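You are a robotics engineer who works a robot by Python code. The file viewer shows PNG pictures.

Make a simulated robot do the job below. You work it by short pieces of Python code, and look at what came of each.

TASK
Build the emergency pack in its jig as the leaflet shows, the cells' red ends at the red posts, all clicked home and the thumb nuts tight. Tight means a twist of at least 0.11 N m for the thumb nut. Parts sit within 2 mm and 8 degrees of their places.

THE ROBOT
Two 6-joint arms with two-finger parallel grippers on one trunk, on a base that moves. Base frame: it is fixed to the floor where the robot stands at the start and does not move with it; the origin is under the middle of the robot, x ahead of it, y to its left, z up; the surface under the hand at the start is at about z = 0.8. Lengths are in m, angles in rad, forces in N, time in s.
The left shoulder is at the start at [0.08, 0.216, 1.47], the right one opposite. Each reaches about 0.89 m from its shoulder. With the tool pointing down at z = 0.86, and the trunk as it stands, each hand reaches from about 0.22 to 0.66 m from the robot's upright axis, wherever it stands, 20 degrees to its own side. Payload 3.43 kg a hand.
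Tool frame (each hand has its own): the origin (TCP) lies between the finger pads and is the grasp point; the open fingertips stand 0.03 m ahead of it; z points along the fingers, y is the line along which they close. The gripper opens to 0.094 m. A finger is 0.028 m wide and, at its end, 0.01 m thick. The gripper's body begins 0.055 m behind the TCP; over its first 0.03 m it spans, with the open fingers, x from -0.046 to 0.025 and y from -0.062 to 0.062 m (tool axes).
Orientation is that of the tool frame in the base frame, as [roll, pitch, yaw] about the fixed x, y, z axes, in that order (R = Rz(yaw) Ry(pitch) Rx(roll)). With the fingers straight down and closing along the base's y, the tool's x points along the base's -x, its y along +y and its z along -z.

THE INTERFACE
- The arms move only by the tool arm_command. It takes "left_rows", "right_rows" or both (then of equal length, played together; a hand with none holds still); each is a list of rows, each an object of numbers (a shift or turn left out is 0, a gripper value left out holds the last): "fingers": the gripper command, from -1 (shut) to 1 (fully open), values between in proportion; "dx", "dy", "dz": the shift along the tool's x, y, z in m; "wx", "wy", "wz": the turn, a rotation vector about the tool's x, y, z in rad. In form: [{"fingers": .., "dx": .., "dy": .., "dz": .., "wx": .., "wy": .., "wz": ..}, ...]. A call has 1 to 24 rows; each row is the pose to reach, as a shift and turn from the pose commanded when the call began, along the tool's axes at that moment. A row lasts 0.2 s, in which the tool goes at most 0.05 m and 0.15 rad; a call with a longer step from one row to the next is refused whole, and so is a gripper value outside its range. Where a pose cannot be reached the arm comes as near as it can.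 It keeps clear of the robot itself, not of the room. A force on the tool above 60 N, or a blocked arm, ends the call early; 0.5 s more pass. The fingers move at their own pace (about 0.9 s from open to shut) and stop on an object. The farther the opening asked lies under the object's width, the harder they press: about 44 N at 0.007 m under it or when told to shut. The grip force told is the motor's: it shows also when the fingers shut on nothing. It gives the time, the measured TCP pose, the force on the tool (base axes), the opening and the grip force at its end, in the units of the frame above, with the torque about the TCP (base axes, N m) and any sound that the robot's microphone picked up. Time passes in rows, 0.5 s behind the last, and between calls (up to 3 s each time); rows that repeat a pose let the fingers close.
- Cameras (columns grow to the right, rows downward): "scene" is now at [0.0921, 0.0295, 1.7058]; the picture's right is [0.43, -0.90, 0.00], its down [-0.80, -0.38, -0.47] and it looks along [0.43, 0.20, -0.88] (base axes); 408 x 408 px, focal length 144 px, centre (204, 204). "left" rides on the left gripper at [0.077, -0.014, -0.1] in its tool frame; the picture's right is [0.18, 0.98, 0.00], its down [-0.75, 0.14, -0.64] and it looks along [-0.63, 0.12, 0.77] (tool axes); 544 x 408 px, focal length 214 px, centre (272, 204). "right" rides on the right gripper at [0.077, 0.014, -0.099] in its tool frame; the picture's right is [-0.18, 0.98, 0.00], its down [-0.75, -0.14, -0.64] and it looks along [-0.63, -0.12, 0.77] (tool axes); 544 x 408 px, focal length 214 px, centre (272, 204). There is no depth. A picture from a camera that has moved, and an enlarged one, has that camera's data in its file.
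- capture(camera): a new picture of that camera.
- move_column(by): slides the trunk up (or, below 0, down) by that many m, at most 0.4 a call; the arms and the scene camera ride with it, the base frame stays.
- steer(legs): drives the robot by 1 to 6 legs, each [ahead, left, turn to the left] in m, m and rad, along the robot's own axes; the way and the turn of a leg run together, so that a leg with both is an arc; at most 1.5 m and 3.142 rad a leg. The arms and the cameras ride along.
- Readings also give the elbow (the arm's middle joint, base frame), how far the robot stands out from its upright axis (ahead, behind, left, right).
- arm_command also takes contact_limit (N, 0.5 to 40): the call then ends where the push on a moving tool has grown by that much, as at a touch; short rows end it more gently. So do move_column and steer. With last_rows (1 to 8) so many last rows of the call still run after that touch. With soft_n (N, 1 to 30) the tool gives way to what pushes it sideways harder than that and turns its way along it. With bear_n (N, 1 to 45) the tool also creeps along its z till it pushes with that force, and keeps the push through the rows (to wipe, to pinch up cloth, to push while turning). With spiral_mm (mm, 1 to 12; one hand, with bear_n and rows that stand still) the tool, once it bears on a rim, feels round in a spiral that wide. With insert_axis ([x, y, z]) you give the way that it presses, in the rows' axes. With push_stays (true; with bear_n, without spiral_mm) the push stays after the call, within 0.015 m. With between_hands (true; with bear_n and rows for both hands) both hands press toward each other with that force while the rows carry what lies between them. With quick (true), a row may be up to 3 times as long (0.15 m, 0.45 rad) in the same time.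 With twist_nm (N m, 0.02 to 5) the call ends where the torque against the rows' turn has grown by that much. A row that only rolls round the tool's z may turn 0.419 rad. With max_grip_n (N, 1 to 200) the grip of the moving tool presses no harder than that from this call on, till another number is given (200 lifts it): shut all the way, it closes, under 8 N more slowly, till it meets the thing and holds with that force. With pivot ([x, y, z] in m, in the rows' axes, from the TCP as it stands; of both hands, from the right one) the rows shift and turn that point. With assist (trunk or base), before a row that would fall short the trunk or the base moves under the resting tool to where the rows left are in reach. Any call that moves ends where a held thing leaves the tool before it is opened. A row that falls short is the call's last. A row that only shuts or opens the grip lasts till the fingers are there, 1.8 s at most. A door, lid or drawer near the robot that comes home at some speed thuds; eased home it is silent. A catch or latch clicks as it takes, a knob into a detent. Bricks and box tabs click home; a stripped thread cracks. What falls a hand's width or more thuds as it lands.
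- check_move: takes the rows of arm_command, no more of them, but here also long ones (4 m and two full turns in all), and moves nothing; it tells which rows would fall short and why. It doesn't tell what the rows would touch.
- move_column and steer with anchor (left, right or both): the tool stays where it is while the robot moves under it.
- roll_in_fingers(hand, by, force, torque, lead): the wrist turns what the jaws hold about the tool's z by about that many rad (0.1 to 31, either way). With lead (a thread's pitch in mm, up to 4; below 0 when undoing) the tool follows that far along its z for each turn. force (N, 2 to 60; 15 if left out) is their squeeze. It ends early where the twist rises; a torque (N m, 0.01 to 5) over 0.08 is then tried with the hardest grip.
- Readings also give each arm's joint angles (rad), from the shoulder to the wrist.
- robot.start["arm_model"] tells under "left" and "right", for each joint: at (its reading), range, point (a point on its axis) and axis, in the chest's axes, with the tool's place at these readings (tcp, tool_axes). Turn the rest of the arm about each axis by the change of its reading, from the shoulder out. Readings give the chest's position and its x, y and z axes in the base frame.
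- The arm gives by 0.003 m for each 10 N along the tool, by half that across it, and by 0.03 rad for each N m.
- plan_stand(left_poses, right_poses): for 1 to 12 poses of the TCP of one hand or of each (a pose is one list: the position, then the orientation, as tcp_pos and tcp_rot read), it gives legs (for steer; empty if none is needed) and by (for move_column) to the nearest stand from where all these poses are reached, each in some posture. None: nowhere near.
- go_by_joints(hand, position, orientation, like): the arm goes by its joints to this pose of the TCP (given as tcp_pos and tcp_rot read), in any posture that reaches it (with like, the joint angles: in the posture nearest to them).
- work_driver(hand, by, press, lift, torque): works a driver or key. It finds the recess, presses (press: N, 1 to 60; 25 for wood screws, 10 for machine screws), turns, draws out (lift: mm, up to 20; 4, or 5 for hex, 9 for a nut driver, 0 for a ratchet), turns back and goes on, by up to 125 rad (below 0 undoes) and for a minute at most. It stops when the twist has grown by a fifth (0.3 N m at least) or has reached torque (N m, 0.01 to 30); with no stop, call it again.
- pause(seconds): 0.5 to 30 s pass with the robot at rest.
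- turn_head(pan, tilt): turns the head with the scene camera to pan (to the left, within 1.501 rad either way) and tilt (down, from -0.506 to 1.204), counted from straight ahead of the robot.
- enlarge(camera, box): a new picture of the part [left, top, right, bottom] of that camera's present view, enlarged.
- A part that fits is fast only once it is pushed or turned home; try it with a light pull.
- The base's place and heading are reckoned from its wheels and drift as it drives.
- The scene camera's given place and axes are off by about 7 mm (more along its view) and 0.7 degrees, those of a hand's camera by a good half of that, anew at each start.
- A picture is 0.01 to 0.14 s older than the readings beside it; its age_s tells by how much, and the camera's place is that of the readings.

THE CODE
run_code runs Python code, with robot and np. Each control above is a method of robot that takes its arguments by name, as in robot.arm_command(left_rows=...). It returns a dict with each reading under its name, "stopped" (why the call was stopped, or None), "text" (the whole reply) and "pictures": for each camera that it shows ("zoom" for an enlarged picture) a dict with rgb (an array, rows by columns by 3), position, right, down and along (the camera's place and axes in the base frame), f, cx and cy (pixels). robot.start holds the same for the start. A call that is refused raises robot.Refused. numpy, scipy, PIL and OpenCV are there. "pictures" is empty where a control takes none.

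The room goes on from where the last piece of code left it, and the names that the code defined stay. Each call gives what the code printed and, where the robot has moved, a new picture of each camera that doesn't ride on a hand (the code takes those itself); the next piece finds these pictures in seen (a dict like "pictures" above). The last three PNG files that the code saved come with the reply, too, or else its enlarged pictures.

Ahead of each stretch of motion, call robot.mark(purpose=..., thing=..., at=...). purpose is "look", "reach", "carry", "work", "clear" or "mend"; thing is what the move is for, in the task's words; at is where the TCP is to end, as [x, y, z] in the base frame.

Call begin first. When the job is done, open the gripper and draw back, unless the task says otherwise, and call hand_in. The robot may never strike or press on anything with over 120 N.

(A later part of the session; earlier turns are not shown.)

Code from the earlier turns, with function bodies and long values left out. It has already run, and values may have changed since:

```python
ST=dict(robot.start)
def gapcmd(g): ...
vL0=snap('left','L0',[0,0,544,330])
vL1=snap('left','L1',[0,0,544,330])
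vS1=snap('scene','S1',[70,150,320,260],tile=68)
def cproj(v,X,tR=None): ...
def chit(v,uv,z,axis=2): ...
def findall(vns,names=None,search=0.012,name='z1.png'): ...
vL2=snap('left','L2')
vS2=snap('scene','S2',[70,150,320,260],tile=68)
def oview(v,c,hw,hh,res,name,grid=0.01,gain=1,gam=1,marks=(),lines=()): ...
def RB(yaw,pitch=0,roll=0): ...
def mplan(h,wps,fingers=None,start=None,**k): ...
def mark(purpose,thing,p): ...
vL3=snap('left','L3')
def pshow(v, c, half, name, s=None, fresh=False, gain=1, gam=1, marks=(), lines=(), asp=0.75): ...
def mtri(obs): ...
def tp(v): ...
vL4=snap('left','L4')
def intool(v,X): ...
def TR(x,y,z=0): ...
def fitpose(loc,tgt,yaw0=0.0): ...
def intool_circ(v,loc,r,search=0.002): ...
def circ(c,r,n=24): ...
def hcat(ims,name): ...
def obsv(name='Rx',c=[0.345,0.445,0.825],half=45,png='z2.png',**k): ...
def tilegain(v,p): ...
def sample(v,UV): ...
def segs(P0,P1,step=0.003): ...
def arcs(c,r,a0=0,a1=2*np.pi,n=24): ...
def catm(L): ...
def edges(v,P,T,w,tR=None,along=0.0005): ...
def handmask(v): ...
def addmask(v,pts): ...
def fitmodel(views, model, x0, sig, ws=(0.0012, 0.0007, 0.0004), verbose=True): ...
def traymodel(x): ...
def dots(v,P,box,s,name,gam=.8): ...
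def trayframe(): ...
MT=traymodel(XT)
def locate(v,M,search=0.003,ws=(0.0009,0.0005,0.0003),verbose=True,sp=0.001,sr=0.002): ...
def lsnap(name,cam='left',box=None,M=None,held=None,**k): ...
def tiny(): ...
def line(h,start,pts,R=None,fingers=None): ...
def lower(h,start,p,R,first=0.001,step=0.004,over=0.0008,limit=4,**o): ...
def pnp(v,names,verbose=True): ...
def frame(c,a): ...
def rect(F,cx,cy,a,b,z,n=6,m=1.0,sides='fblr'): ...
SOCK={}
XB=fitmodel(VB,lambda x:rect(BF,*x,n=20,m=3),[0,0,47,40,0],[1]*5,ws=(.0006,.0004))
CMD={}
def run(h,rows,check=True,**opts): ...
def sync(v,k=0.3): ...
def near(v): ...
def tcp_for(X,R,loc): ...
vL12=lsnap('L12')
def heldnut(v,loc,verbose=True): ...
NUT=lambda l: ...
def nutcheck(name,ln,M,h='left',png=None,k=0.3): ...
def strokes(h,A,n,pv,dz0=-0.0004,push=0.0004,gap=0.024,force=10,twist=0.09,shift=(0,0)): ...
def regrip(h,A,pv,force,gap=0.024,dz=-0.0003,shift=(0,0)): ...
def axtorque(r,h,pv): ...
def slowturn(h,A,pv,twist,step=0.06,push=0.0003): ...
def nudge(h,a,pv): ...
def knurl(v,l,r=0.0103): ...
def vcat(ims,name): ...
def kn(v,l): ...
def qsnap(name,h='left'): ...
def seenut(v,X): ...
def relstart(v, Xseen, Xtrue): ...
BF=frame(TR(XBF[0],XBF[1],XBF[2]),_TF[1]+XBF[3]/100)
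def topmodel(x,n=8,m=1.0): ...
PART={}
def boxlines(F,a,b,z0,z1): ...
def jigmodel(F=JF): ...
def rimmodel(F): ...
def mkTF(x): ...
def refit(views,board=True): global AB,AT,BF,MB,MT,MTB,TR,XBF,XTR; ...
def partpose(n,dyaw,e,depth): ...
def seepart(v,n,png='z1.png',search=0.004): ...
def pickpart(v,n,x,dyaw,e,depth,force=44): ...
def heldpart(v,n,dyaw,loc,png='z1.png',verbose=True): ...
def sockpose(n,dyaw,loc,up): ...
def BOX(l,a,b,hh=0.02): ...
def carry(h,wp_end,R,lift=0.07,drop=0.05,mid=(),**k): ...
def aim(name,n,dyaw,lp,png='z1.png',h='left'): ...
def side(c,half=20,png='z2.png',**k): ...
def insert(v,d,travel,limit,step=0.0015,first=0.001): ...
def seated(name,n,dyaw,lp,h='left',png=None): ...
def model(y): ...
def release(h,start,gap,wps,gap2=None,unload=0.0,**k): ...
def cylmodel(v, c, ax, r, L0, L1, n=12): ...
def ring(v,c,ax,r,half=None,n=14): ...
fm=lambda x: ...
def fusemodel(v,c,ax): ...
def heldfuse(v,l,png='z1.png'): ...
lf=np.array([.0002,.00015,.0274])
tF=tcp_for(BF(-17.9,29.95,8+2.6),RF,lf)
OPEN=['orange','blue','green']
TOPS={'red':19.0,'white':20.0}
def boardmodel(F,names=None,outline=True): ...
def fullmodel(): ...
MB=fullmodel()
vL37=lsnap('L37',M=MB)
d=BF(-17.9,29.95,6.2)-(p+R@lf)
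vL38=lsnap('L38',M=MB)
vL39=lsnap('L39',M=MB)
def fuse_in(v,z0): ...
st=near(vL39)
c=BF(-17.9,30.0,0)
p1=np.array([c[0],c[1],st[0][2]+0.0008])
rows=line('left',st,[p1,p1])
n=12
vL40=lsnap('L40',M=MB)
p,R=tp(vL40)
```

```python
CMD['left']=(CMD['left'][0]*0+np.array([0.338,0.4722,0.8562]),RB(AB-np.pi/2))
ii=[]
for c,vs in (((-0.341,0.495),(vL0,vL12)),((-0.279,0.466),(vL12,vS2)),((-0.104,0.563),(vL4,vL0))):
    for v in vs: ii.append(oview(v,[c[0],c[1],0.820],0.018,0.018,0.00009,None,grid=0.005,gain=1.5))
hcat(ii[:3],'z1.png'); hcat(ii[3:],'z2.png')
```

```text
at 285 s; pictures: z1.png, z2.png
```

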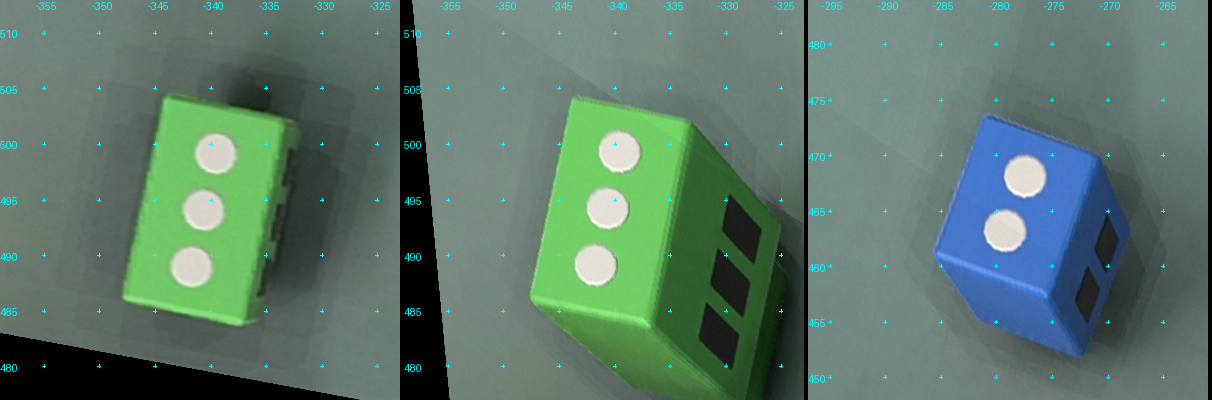

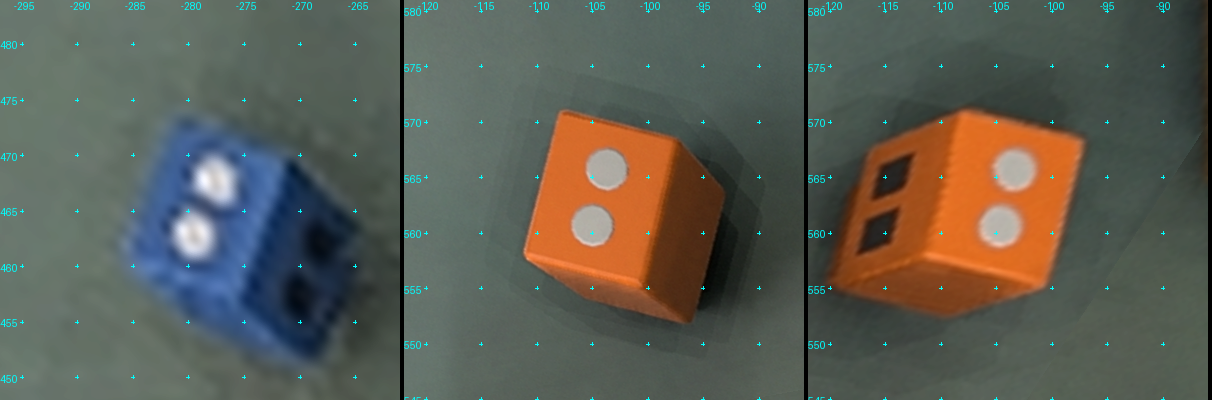

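```python
DOTS={'green':(-5.2,0,5.2),'blue':(-2.6,2.6),'orange':(-2.6,2.6)}
_top0=topmodel
def termmodel(n):
    def m(x,n_=8,**k):
        F=frame(np.array(x[:3])/1000,x[3]/100); return catm([_top0(x,n=n_)]+[arcs(F(u,0,0.1),.00185,n=14) for u in DOTS[n]])
    return m
for n,x0,vs in (('green',[-340.6,494.2,820,136.7,9.4,5.5],[vL0,vL12,vL1,vL2]),('blue',[-278.3,465.7,820,122.5,6.8,5.5],[vL12,vS2,vS1]),('orange',[-104.3,563.2,820,-182.4,6.8,5.5],[vL4,vL0,vL3])):
    PART[n]=fitmodel(vs,termmodel(n),x0,[1,1,1,3,.5,.5],ws=(.0006,.0004,.0003))
def seepart(v,n,png='z1.png',search=0.004):
    tm=termmodel(n) if n in DOTS else _top0
    x0=PART[n].copy(); M=tm(x0); d=v['d'].copy()
    locate(v,M,search=search,sr=0.0003,ws=(.0006,.0004),verbose=False); sh=(v['d']-d)[:3]; v['d']=d
    x1=x0.copy(); x1[:3]-=sh*1000
    x=fitmodel([v],lambda y:tm(np.r_[y,x0[4:]]),x1[:4],[1,1,1,3],ws=(.0005,.0003))
    x=np.r_[x,x0[4:]]; print('seen - mapped',np.round(x-x0,2)[:4])
    if png: pshow(v,cproj(v,x[:3]/1000),45,png,s=8,marks=tm(x)[0],gam=.8)
    return x
gP,RP=partpose('green',-np.pi/2,0.0,0.009)
mark('reach','green terminal block',gP)
p0,R0=CMD['left']
rows=mplan('left',[(p0+[0,0,0.06],R0),(gP+[0.03,0,0.075],RP),(gP+[0,0,0.028],RP)],start=CMD['left'],blend=0.022,v=0.047); rows[2]['fingers']=gapcmd(0.024)
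r=run('left',rows)
vL41=lsnap('L41'); x=seepart(vL41,'green')
_=side(BF(0,10,9),half=26)
```

```text
fit [-340.545, 494.106, 820.094, 136.256, 9.501, 5.566] [('L0', 74, '0.09'), ('L12', 74, '0.05'), ('L1', 74, '0.06'), ('L2', 74, '0.20')]
fit [-278.057, 465.07, 820.961, 121.984, 6.717, 5.535] [('L12', 60, '0.03'), ('S2', 56, '0.25'), ('S1', 57, '0.19')]
fit [-104.295, 563.096, 820.234, -181.466, 6.96, 5.589] [('L4', 60, '0.06'), ('L0', 60, '0.05'), ('L3', 60, '0.05')]
t=289.1 stopped=None chest=1.390
 left b=[-340.8  496.1  865.9] yaw=-0.2106 tilt=[ 0.0068 -0.0039] F=[-0.5  0.6 -0.2] T=[-0.01 -0.01  0.03] gap=24.1 gf=0.0
fit [-339.038, 491.731, 821.75, 135.645] [('L41', 72, '0.04')]
seen - mapped [ 1.51 -2.38  1.66 -0.61]
at 289 s; pictures: scene, z1.png, z2.png
```

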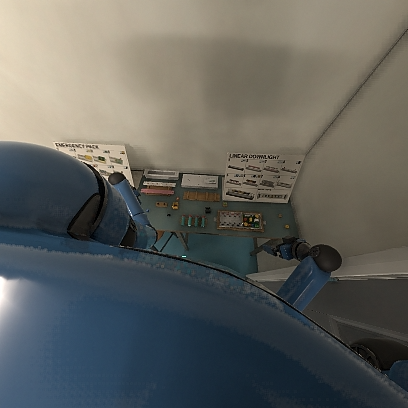

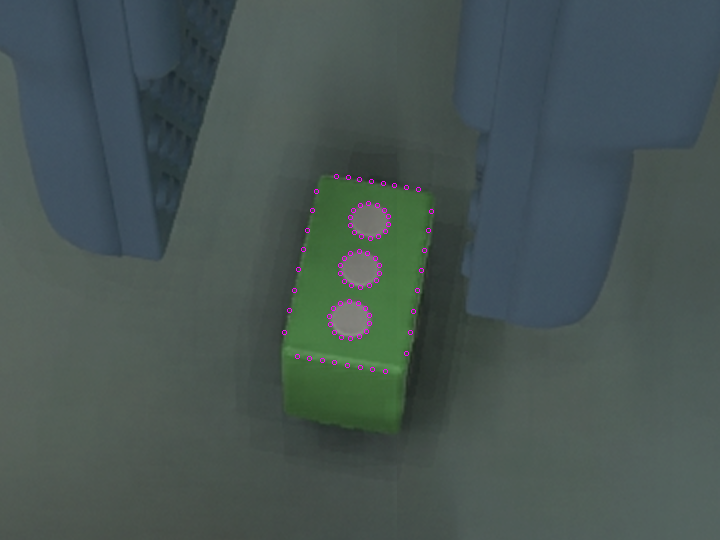

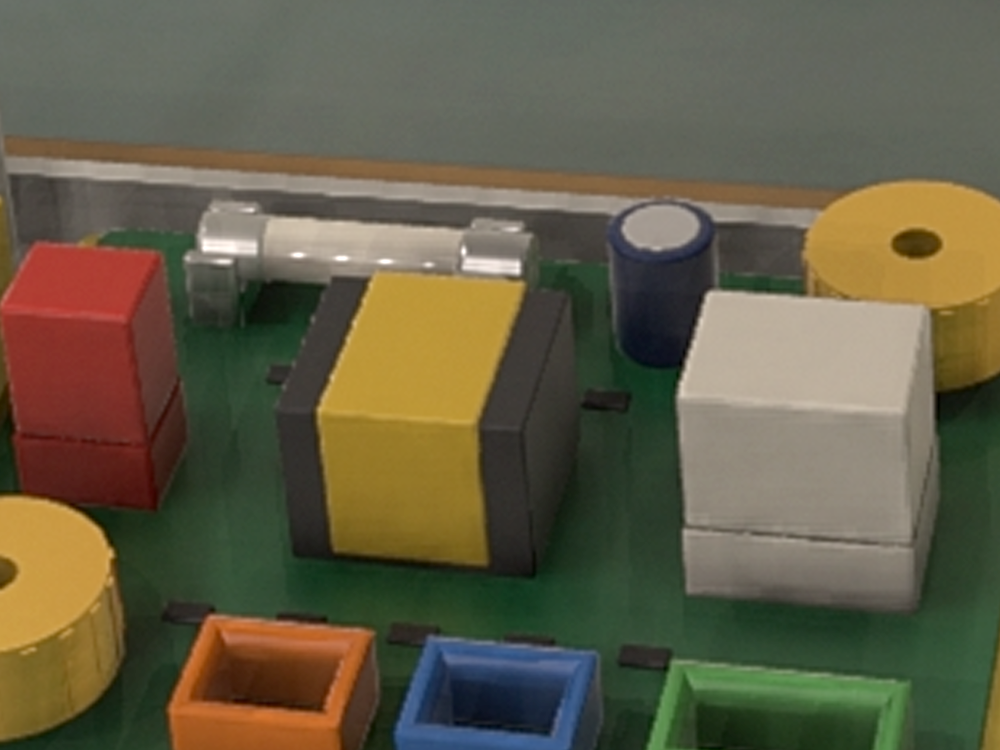

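```python
DP=[5.2,1.85]
def termmodel(n):
    def m(x,n_=8,dp=None,**k):
        dp=DP if dp is None else dp; F=frame(np.array(x[:3])/1000,x[3]/100)
        return catm([_top0(x,n=n_)]+[arcs(F(u/5.2*dp[0],0,0.1),dp[1]/1000,n=20) for u in DOTS[n]])
    return m
for n,vs in (('green',[vL0,vL12]),('orange',[vL4,vL3,vL0])):
    y=fitmodel(vs,lambda y:termmodel(n)(y[:6],dp=y[6:]),np.r_[PART[n],DP],[1,1,1,3,.5,.5,.3,.3],ws=(.0004,.0003,.0002))
y=fitmodel([vL41],lambda y:termmodel('green')(np.r_[y[:2],820.1,y[2:5]],dp=y[5:]),np.r_[-339.0,492.8,135.6,9.5,5.56,DP],[1,1,3,.5,.5,.3,.3],ws=(.0005,.0003,.0002))
_=oview(vL41,[y[0]/1000,y[1]/1000,0.8201],0.012,0.012,0.00004,'z1.png',grid=0,gain=1.5,marks=termmodel('green')(np.r_[y[:2],820.1,y[2:5]],dp=y[5:])[0])
```

```text
fit [-340.606, 494.081, 820.078, 135.947, 9.488, 5.625, 5.21, 1.793] [('L0', 92, '0.04'), ('L12', 84, '0.04')]
fit [-104.318, 563.102, 820.223, -181.651, 6.959, 5.594, 5.215, 1.827] [('L4', 72, '0.03'), ('L3', 72, '0.05'), ('L0', 72, '0.06')]
fit [-338.928, 492.669, 135.901, 9.567, 5.693, 5.231, 1.806] [('L41', 92, '0.02')]
z1.png L41 x0=-350.9 y0=504.7 mm, 0.040 mm/px, z=820.1 cam [-345.   414.8  964.4]
at 289 s; pictures: z1.png
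```

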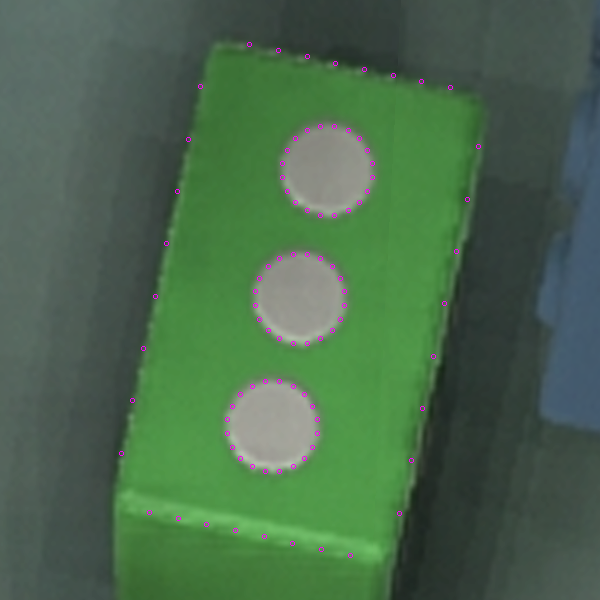

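```python
DP=[5.21,1.81]
for n in DOTS: PART[n][5]=5.62
PART['blue'][2]=820.15; PART['blue'][4]=6.96
PART['blue'][:4]=fitmodel([vL12],lambda y:termmodel('blue')(np.r_[y[:2],820.15,y[2],6.96,5.62]),[-278.3,465.6,122],[1,1,2],ws=(.0006,.0003))[[0,1,1,2]]; PART['blue'][2]=820.15
x=np.array([-339.0,492.2,820.9,135.9,9.5,5.62])
r=pickpart(vL41,'green',x,-np.pi/2,0.0,0.009)
def heldpart(v,n,dyaw,loc,png='z1.png',verbose=True):
    p,R=tp(v); x0=PART[n]; m=v.pop('mask',None); a,b=x0[4],x0[5]
    def model(y):
        F=lambda u,w,z=0:p+R@(np.array(y[:3])+[u,w,z])/1000
        L=[rect(F,0,0,a,b,0,n=6,m=2.5,sides='l')]
        for u in DOTS[n]:
            P,T=arcs([0,0,0],DP[1],n=20); L.append((np.array([F(u+q[0],q[1],-0.1) for q in P]),T@R.T))
        return catm(L)
    l=np.array(loc)*1000; best=None
    for dx in (-1.2,0,1.2):
        y=fitmodel([v],model,[l[0]+dx,0.15,l[2]],[1.5,.3,.5],ws=(.0008,.0004,.0003),verbose=False)
        P,T=model(y); e=edges(v,P,T,.0003); r=np.abs(((cproj(v,P)-e[0])*e[1]).sum(1)/e[2]); sc=((r<.0001)&e[3]).sum()
        if best is None or sc>best[0]: best=(sc,y)
    y=best[1]
    if m is not None: v['mask']=m
    if verbose: print('held',np.round(y,2),best[0])
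    if png: pshow(v,cproj(v,p+R@(y[:3]/1000+[0,0,.004])),36,png,s=9,marks=model(y)[0][::2],gam=.8)
    return y[:3]/1000
vL42=qsnap('L42'); lp=heldpart(vL42,'green',-np.pi/2,[0,0,.021],png='z3.png')
assert 0.008<ST['left_finger_gap']<0.012
hv,RP=sockpose('green',-np.pi/2,lp,0.005)
mark('carry','green terminal block',hv-[0,0,.012])
r=carry('left',hv,RP,lift=0.078)
vL43,lp2,d=aim('L43','green',-np.pi/2,lp)
_=side(BF(32,-29,14))
```

```text
fit [-278.267, 465.533, 122.624] [('L12', 72, '0.06')]
t=290.6 stopped=None chest=1.390
 left b=[-339.7  491.6  840.5] yaw=-0.2112 tilt=[ 0.0036 -0.0059] F=[-0.3  0.  -0.5] T=[0.01 0.01 0.01] gap=10.1 gf=43.9
held [-0.79  0.04 20.98] 53
t=295.1 stopped=None chest=1.390
 left b=[384.9 412.9 866.5] yaw=-1.5795 tilt=[ 0.0021 -0.0007] F=[ 0.7 -0.1  0. ] T=[ 0.02  0.   -0.03] gap=10.1 gf=44.6
locate L43 [ 2.2 -2.1  1.   3.1  2.7  1.9] n 417/437 med 0.08 in.15 0.70 tcp [386.73 411.25 867.33] yaw -1.5776 tilt [-0.0006  0.0024]
  actual-cmd [ 0.05 -0.87 -1.18] [ 2.4  0.6 -0.8]
held [-1.02 -0.06 21.17] 49
foot to socket [-0.26  0.88 -3.64] yaw err -0.0008
at 295 s; pictures: scene, z3.png, z1.png, z2.png
```

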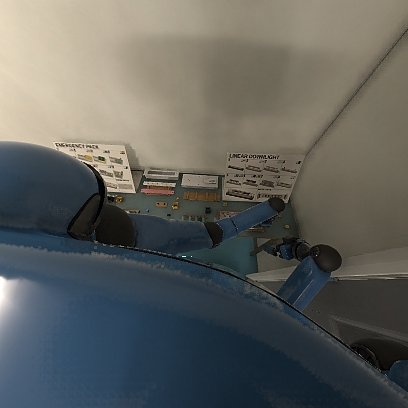

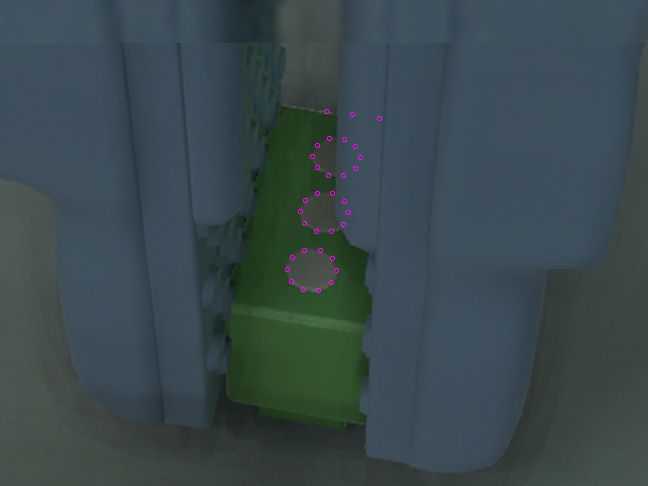

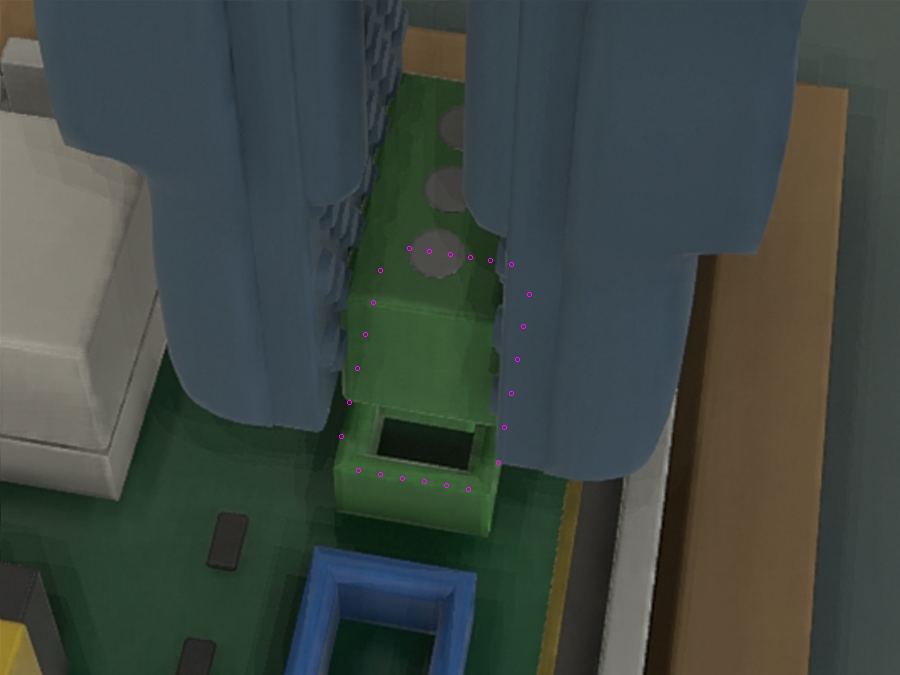

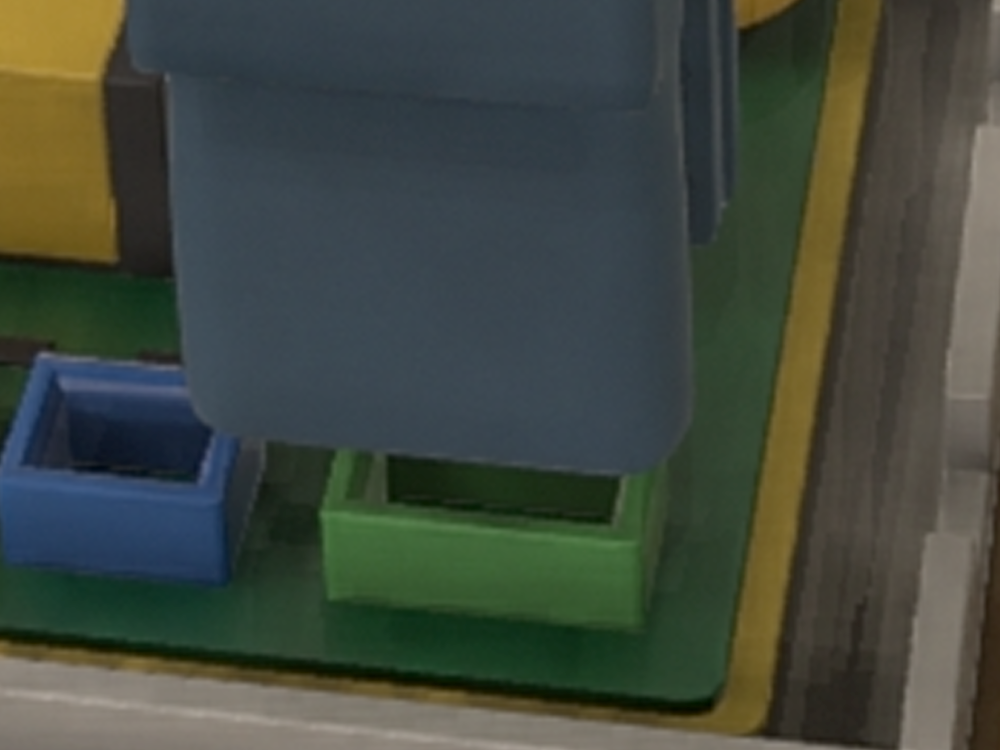

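```python
mark('work','green terminal block',hv-[0,0,.012])
def presshome(v,d,n,dyaw,lp,name,limit=17):
    r=insert(v,d,-d[2]+0.006+0.0105,limit,step=0.0016); c=CMD[v['cam']]
    w=lsnap(name,M=MB,held=BOX(lp,.011,.011),verbose=False); l=heldpart(w,n,dyaw,lp,png=None); p,R=tp(w); s=SOCK[n]
    print('top over board',np.round((p+R@l-BF(s[0],s[1],0))*1000,2))
    un=0.0
    if r['stopped'] is None: un=max(0,p[2]-c[0][2]-0.0005)
    else: CMD[v['cam']]=(p-[0,0,0.0005],RB(AB+dyaw))
    print('unload',un); return w,un
vL44,un=presshome(vL43,d,'green',-np.pi/2,lp2,'L44')
_=side(BF(32,-29,10),half=16)
```

```text
t=298.1 stopped=stopped in row 13 (left hand): the force on the tool changed by as much as was asked; the commanded pose now lies on the row's line, as far along as the tool got chest=1.389
 left b=[385.  413.8 858.3] yaw=-1.5780 tilt=[ 0.0029 -0.0009] F=[0.2 1.2 2.9] T=[-0.11  0.01  0.02] gap=10.1 gf=44.2
  >> heard: snap | stopped in row 13 (left hand): the force on the tool changed by as much as was asked; the commanded pose now lies on the row's line, as far along as the tool got
  (CMD reset)
held [-1.100e+00  1.000e-02  2.115e+01] 52
top over board [ 0.18 -0.03 20.47]
unload 0.0
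at 298 s; pictures: scene, z2.png
```

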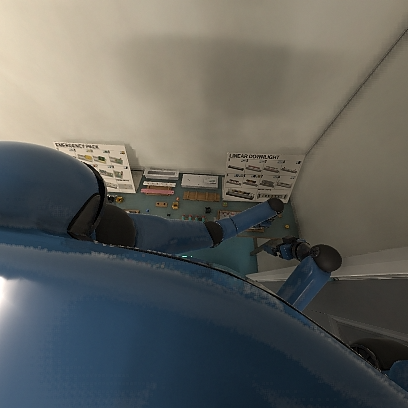

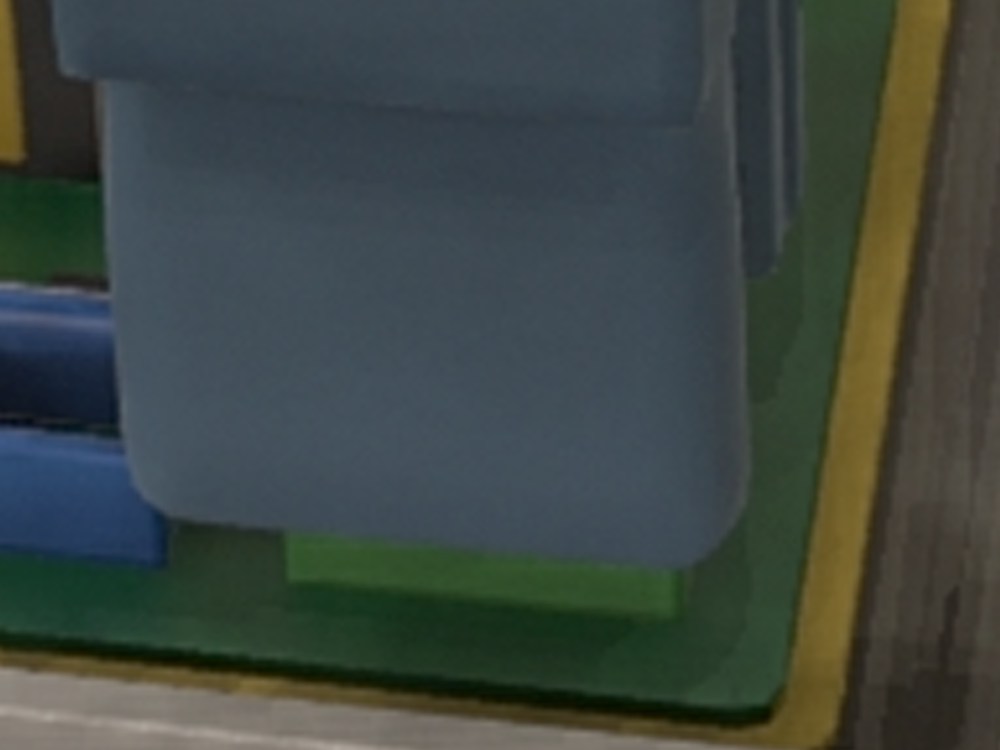

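```python
OPEN.remove('green'); TOPS['green']=20.3; MB=fullmodel()
gP,RP=partpose('blue',-np.pi/2,-0.004,0.009)
mark('reach','blue terminal block',gP)
p0,R0=CMD['left']
r=release('left',(p0,R0),0.0145,[(p0+[0,0,0.06],R0),(gP+[0.03,0,0.075],RP),(gP+[0,0,0.03],RP)],gap2=0.024,unload=un,blend=0.022,v=0.047)
vL45=lsnap('L45'); x=seepart(vL45,'blue')
_=side(BF(20,-29,10),half=20)
```

```text
t=302.8 stopped=None chest=1.390
 left b=[-280.8  466.8  869.6] yaw=-0.3476 tilt=[ 0.0037 -0.0022] F=[ 1.3 -0.1 -0.1] T=[-0.01  0.    0.01] gap=24.0 gf=0.0
fit [-278.225, 465.105, 822.163, 122.429] [('L45', 72, '0.06')]
seen - mapped [ 0.04 -0.43  2.01 -0.19]
at 303 s; pictures: scene, z1.png, z2.png
```

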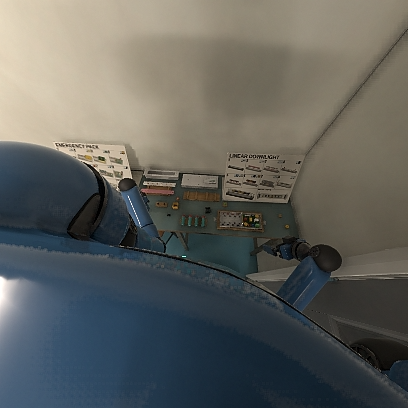

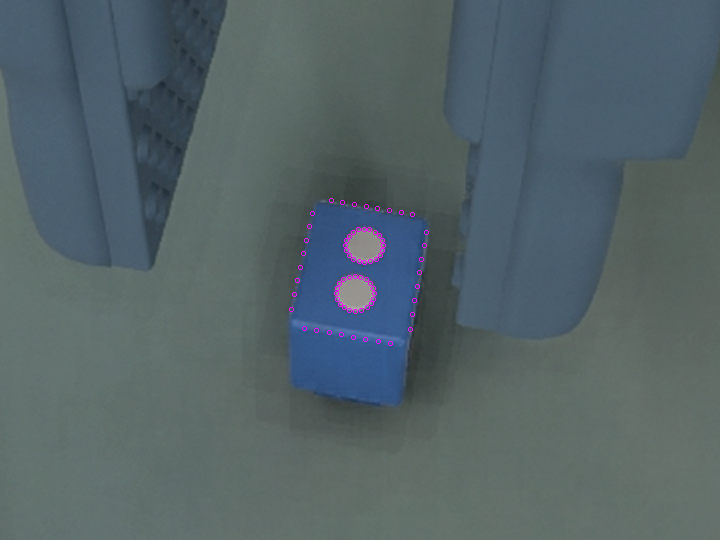

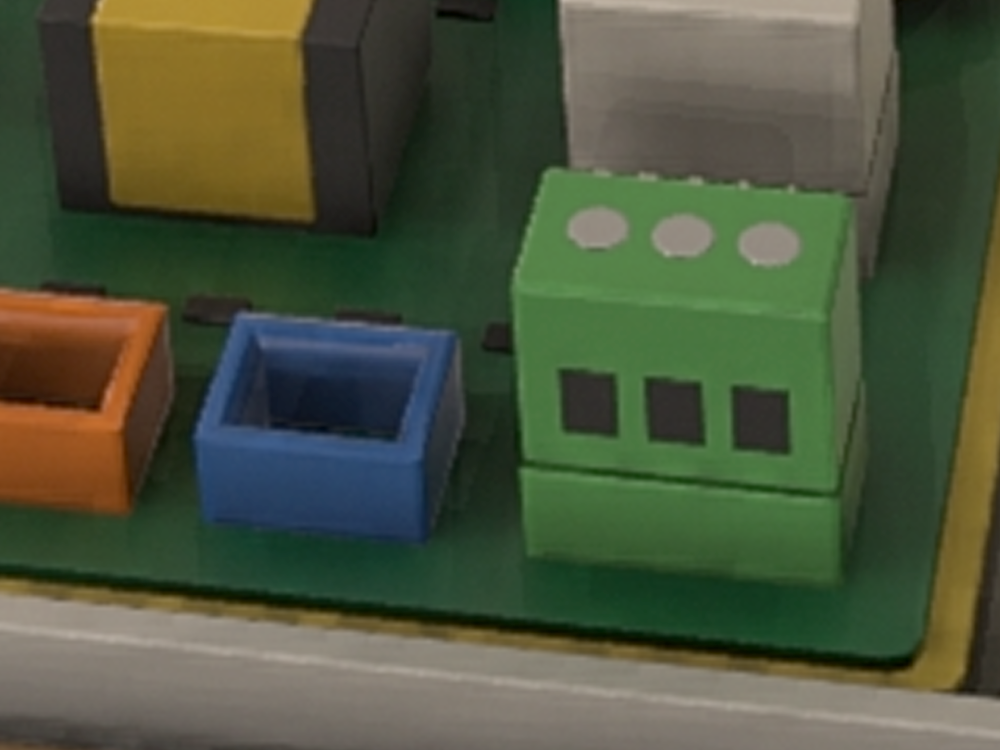

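```python
def onray(v,x,z):
    x=x.copy(); x[:3]=chit(v,cproj(v,x[:3]/1000),z/1000)*1000; return x
x=onray(vL45,x,820.9)
r=pickpart(vL45,'blue',x,-np.pi/2,-0.004,0.009)
vL46=qsnap('L46'); lp=heldpart(vL46,'blue',-np.pi/2,[-.004,0,.021],png='z3.png')
assert 0.008<ST['left_finger_gap']<0.012 and lp[0]<-0.0025
hv,RP=sockpose('blue',-np.pi/2,lp,0.005)
mark('carry','blue terminal block',hv-[0,0,.012])
r=carry('left',hv,RP,lift=0.078)
vL47,lp2,d=aim('L47','blue',-np.pi/2,lp)
_=side(BF(9,-29,14))
```

```text
t=304.4 stopped=None chest=1.390
 left b=[-279.8  460.   841.7] yaw=-0.3472 tilt=[ 0.002  -0.0018] F=[-0.2  0.3  1.4] T=[0.01 0.01 0.  ] gap=10.1 gf=43.6
held [-4.61  0.05 20.84] 30
t=308.5 stopped=None chest=1.391
 left b=[357.2 412.6 869.9] yaw=-1.5789 tilt=[ 0.0059 -0.0044] F=[-0.   0.5 -0.3] T=[0.01 0.03 0.02] gap=10.1 gf=44.0
locate L47 [ 1.8 -0.9 -1.2  3.7  1.9 -0.9] n 354/393 med 0.11 in.15 0.50 tcp [358.8  412.08 868.6 ] yaw -1.5798 tilt [ 0.004  -0.0007]
  actual-cmd [-1.02 -0.2   0.23] [-0.7 -4.  -3.1]
held [-4.56  0.05 20.81] 22
foot to socket [ 0.91  0.24 -5.28] yaw err -0.0031
at 308 s; pictures: scene, z3.png, z1.png, z2.png
```

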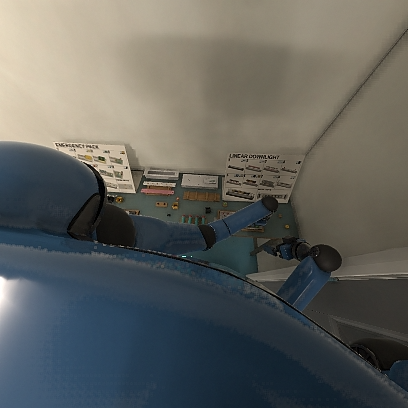

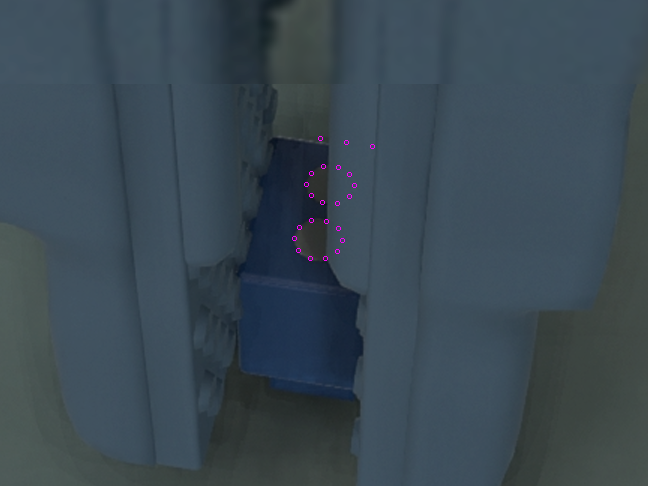

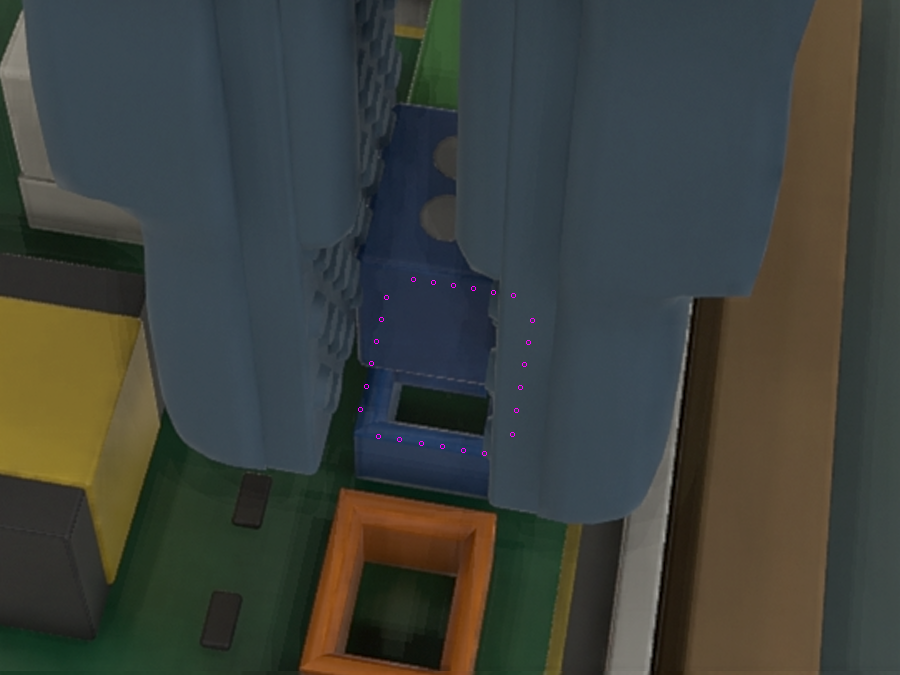

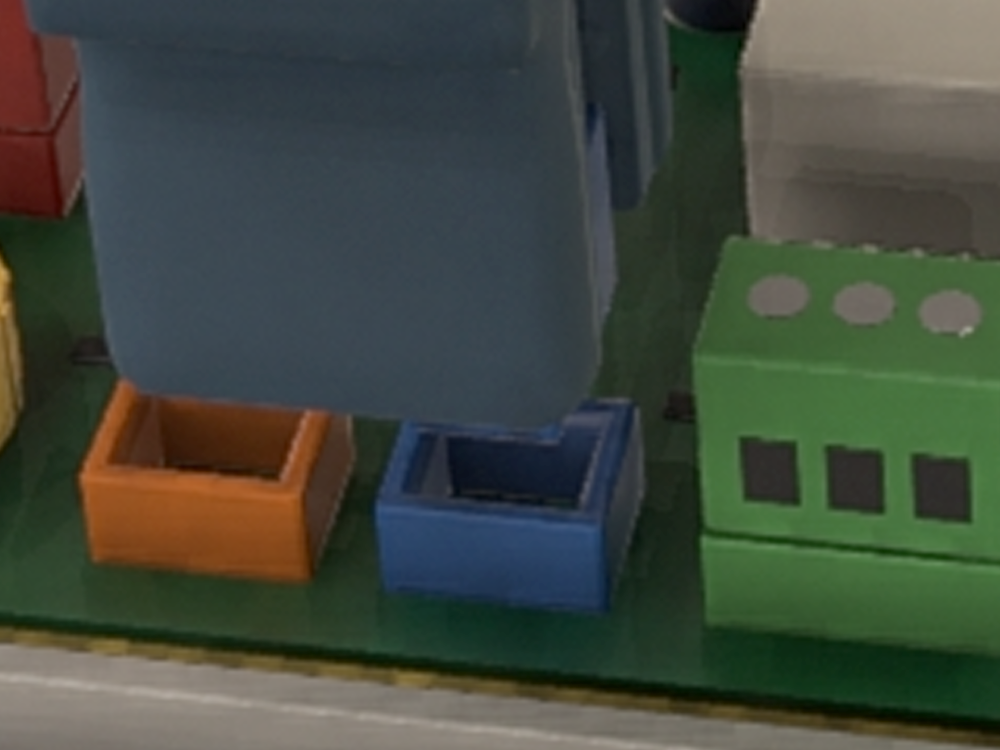

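```python
mark('work','blue terminal block',hv-[0,0,.012])
d[0]=0.0006
vL48,un=presshome(vL47,d,'blue',-np.pi/2,lp2,'L48')
_=side(BF(9,-29,10),half=16)
```

```text
t=311.5 stopped=stopped in row 13 (left hand): the force on the tool changed by as much as was asked; the commanded pose now lies on the row's line, as far along as the tool got chest=1.389
 left b=[358.2 413.6 858.9] yaw=-1.5786 tilt=[ 0.0025 -0.0044] F=[-2.1  0.3  2.5] T=[0.02 0.1  0.  ] gap=10.1 gf=43.9
  >> heard: snap | stopped in row 13 (left hand): the force on the tool changed by as much as was asked; the commanded pose now lies on the row's line, as far along as the tool got
  (CMD reset)
held [-4.520e+00  1.000e-02  2.072e+01] 25
top over board [-0.58  0.03 21.59]
unload 0.0
at 312 s; pictures: scene, z2.png
```

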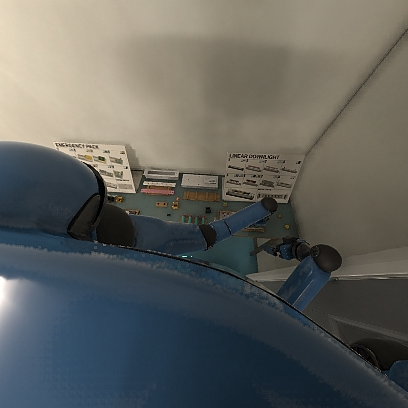

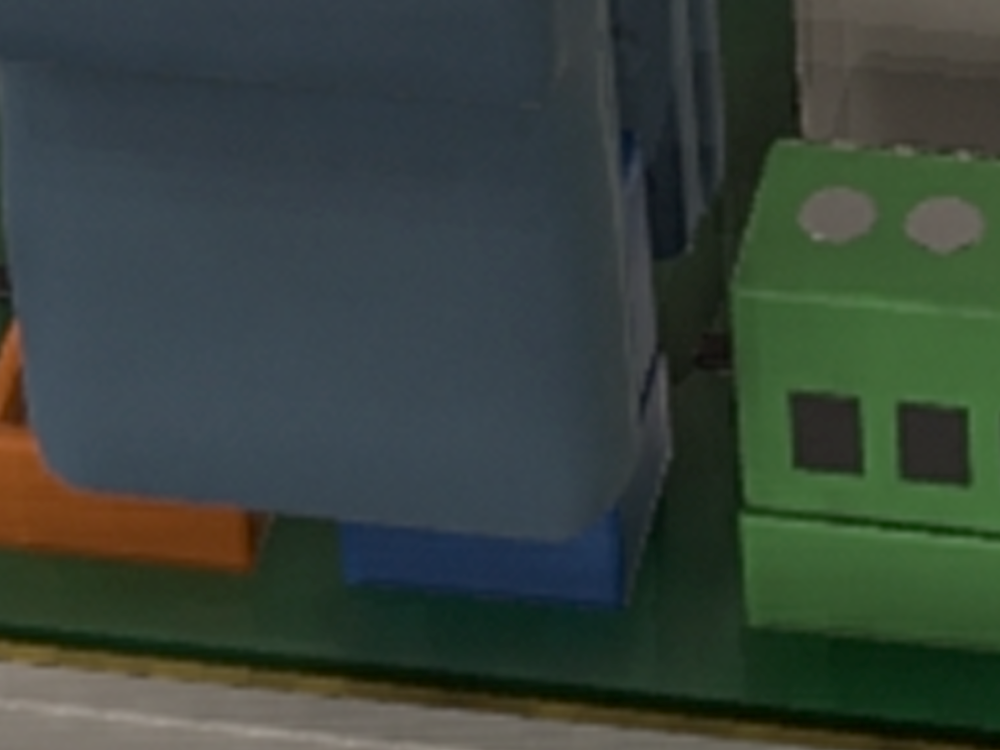

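```python
OPEN.remove('blue'); TOPS['blue']=20.3
gP,RP=partpose('orange',np.pi/2,0.004,0.0065)
mark('reach','orange terminal block',gP)
p0,R0=CMD['left']
r=release('left',(p0,R0),0.0145,[(p0+[0,0,0.06],R0),(gP+[0.03,-0.005,0.07],RP),(gP+[0,0,0.028],RP)],gap2=0.021,unload=un,blend=0.022,v=0.047)
vL49=lsnap('L49')
findall(('L49',),['pk0','pk1','ls0','ls1','led0','led2','led3','led5','c0','c1','c2'],search=0.003,name='z3.png')
x=seepart(vL49,'orange')
vRx=lsnap('Rx','right'); refit([vRx]); MB=fullmodel()
_=side(BF(10,-29,10),half=20)
```

```text
t=315.8 stopped=None chest=1.390
 left b=[-104.2  569.4  870.3] yaw=-0.2496 tilt=[ 0.0015 -0.0011] F=[-0.4 -0.2  0.4] T=[-0.01  0.01  0.03] gap=21.2 gf=0.0
fit [-104.54, 562.206, 821.339, -182.123] [('L49', 72, '0.04')]
seen - mapped [-0.24 -0.89  1.1  -0.66]
locate Rx [ 0.  -0.2 -0.3  1.  -0.   0. ] n 579/598 med 0.09 in.15 0.65 tcp [410.39 265.   989.34] yaw 0.4008 tilt [-0.1615  0.3727]
fit [0.479, 0.507, -0.004] [('Rx', 211, '0.06')]
fit [-0.363, -1.092, 2.676, -0.08] [('Rx', 217, '0.17')]
at 316 s; pictures: scene, z3.png, z1.png, z2.png
```

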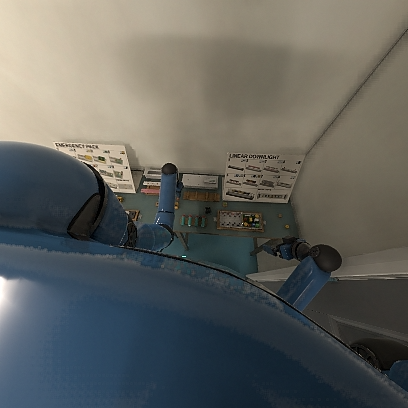

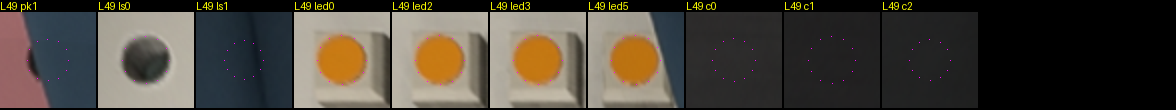

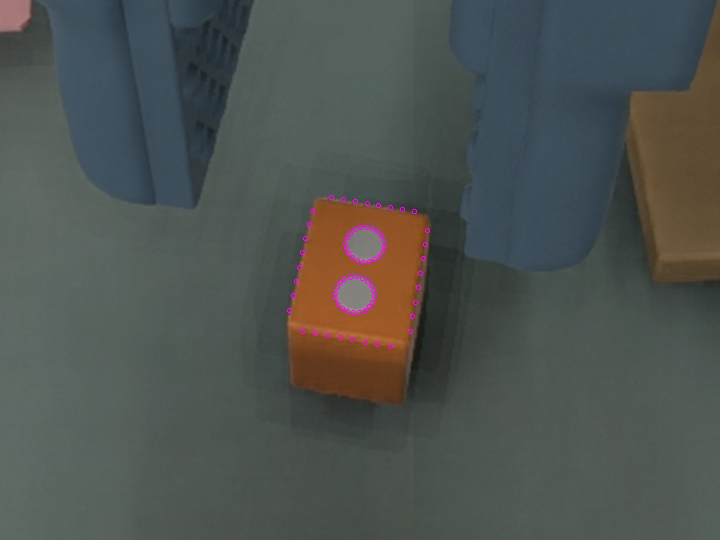

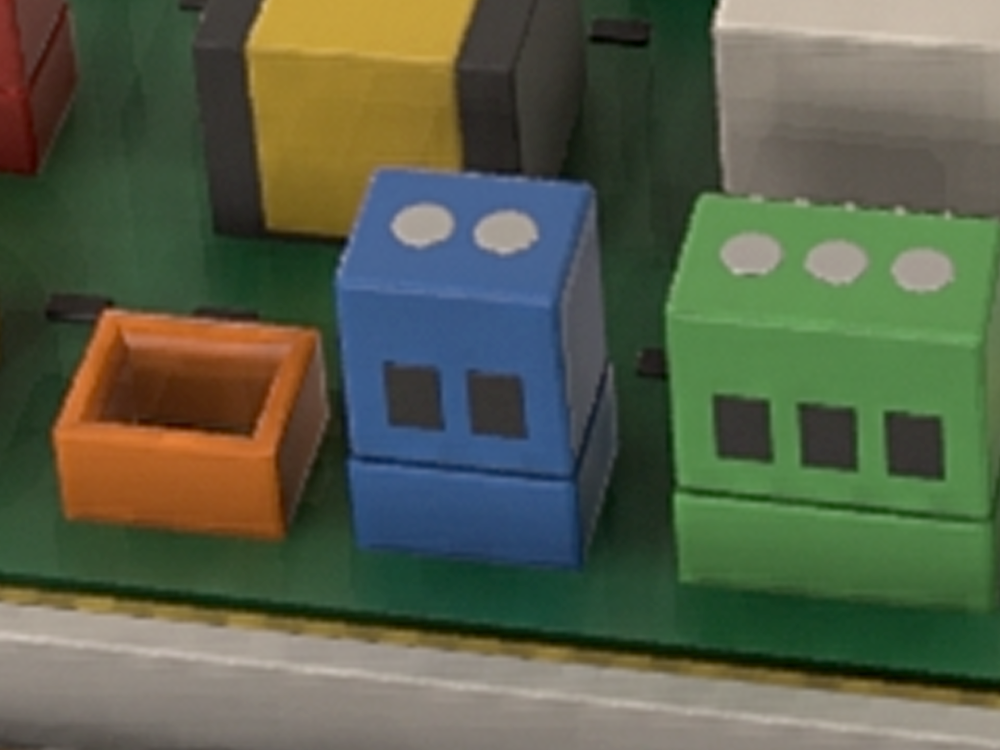

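```python
XBF=np.array([-0.5,-0.7,2.35,-0.3]); AB=AT+XBF[3]/100; BF=frame(TR(*XBF[:3]),AB)
def fullmodel():
    return catm([rimmodel(TR),boardmodel(BF),arcs(TR(35.1,28.2,2.4+12),.0101,n=30),arcs(TR(-35,-27.9,2.4+12),.0101,n=30)])
MB=fullmodel()
x=onray(vL49,x,820.6)
r=pickpart(vL49,'orange',x,np.pi/2,0.004,0.0065)
vL50=qsnap('L50'); lp=heldpart(vL50,'orange',np.pi/2,[.004,0,.0238],png='z3.png')
assert 0.008<ST['left_finger_gap']<0.012 and lp[0]>0.0028
hv,RP=sockpose('orange',np.pi/2,lp,0.005)
mark('carry','orange terminal block',hv-[0,0,.012])
r=carry('left',hv,RP,lift=0.075,w=0.14)
vL51,lp2,d=aim('L51','orange',np.pi/2,lp)
_=side(BF(-10,-29,14))
```

```text
t=317.5 stopped=None chest=1.390
 left b=[-102.2  567.1  843.5] yaw=-0.2500 tilt=[-0.0003 -0.0016] F=[-0.1  0.1  0.1] T=[ 0.02  0.   -0.01] gap=9.8 gf=43.8
held [ 4.68  0.17 23.99] 39
t=321.6 stopped=None chest=1.390
 left b=[341.  414.1 871.7] yaw=1.5614 tilt=[ 0.0016 -0.0013] F=[ 0.6 -0.3 -1.2] T=[ 0.01 -0.01  0.01] gap=9.8 gf=44.3
locate L51 [-0.2 -1.  -0.7  3.1  0.5 -0.2] n 340/366 med 0.09 in.15 0.71 tcp [340.77 413.42 870.94] yaw 1.5612 tilt [0.0012 0.0017]
  actual-cmd [-0.05 -0.15 -0.64] [ 1.7 -1.2 -3.7]
held [ 3.93  0.38 24.83] 35
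foot to socket [ 0.75  0.3  -3.52] yaw err -0.0037
at 322 s; pictures: scene, z3.png, z1.png, z2.png
```

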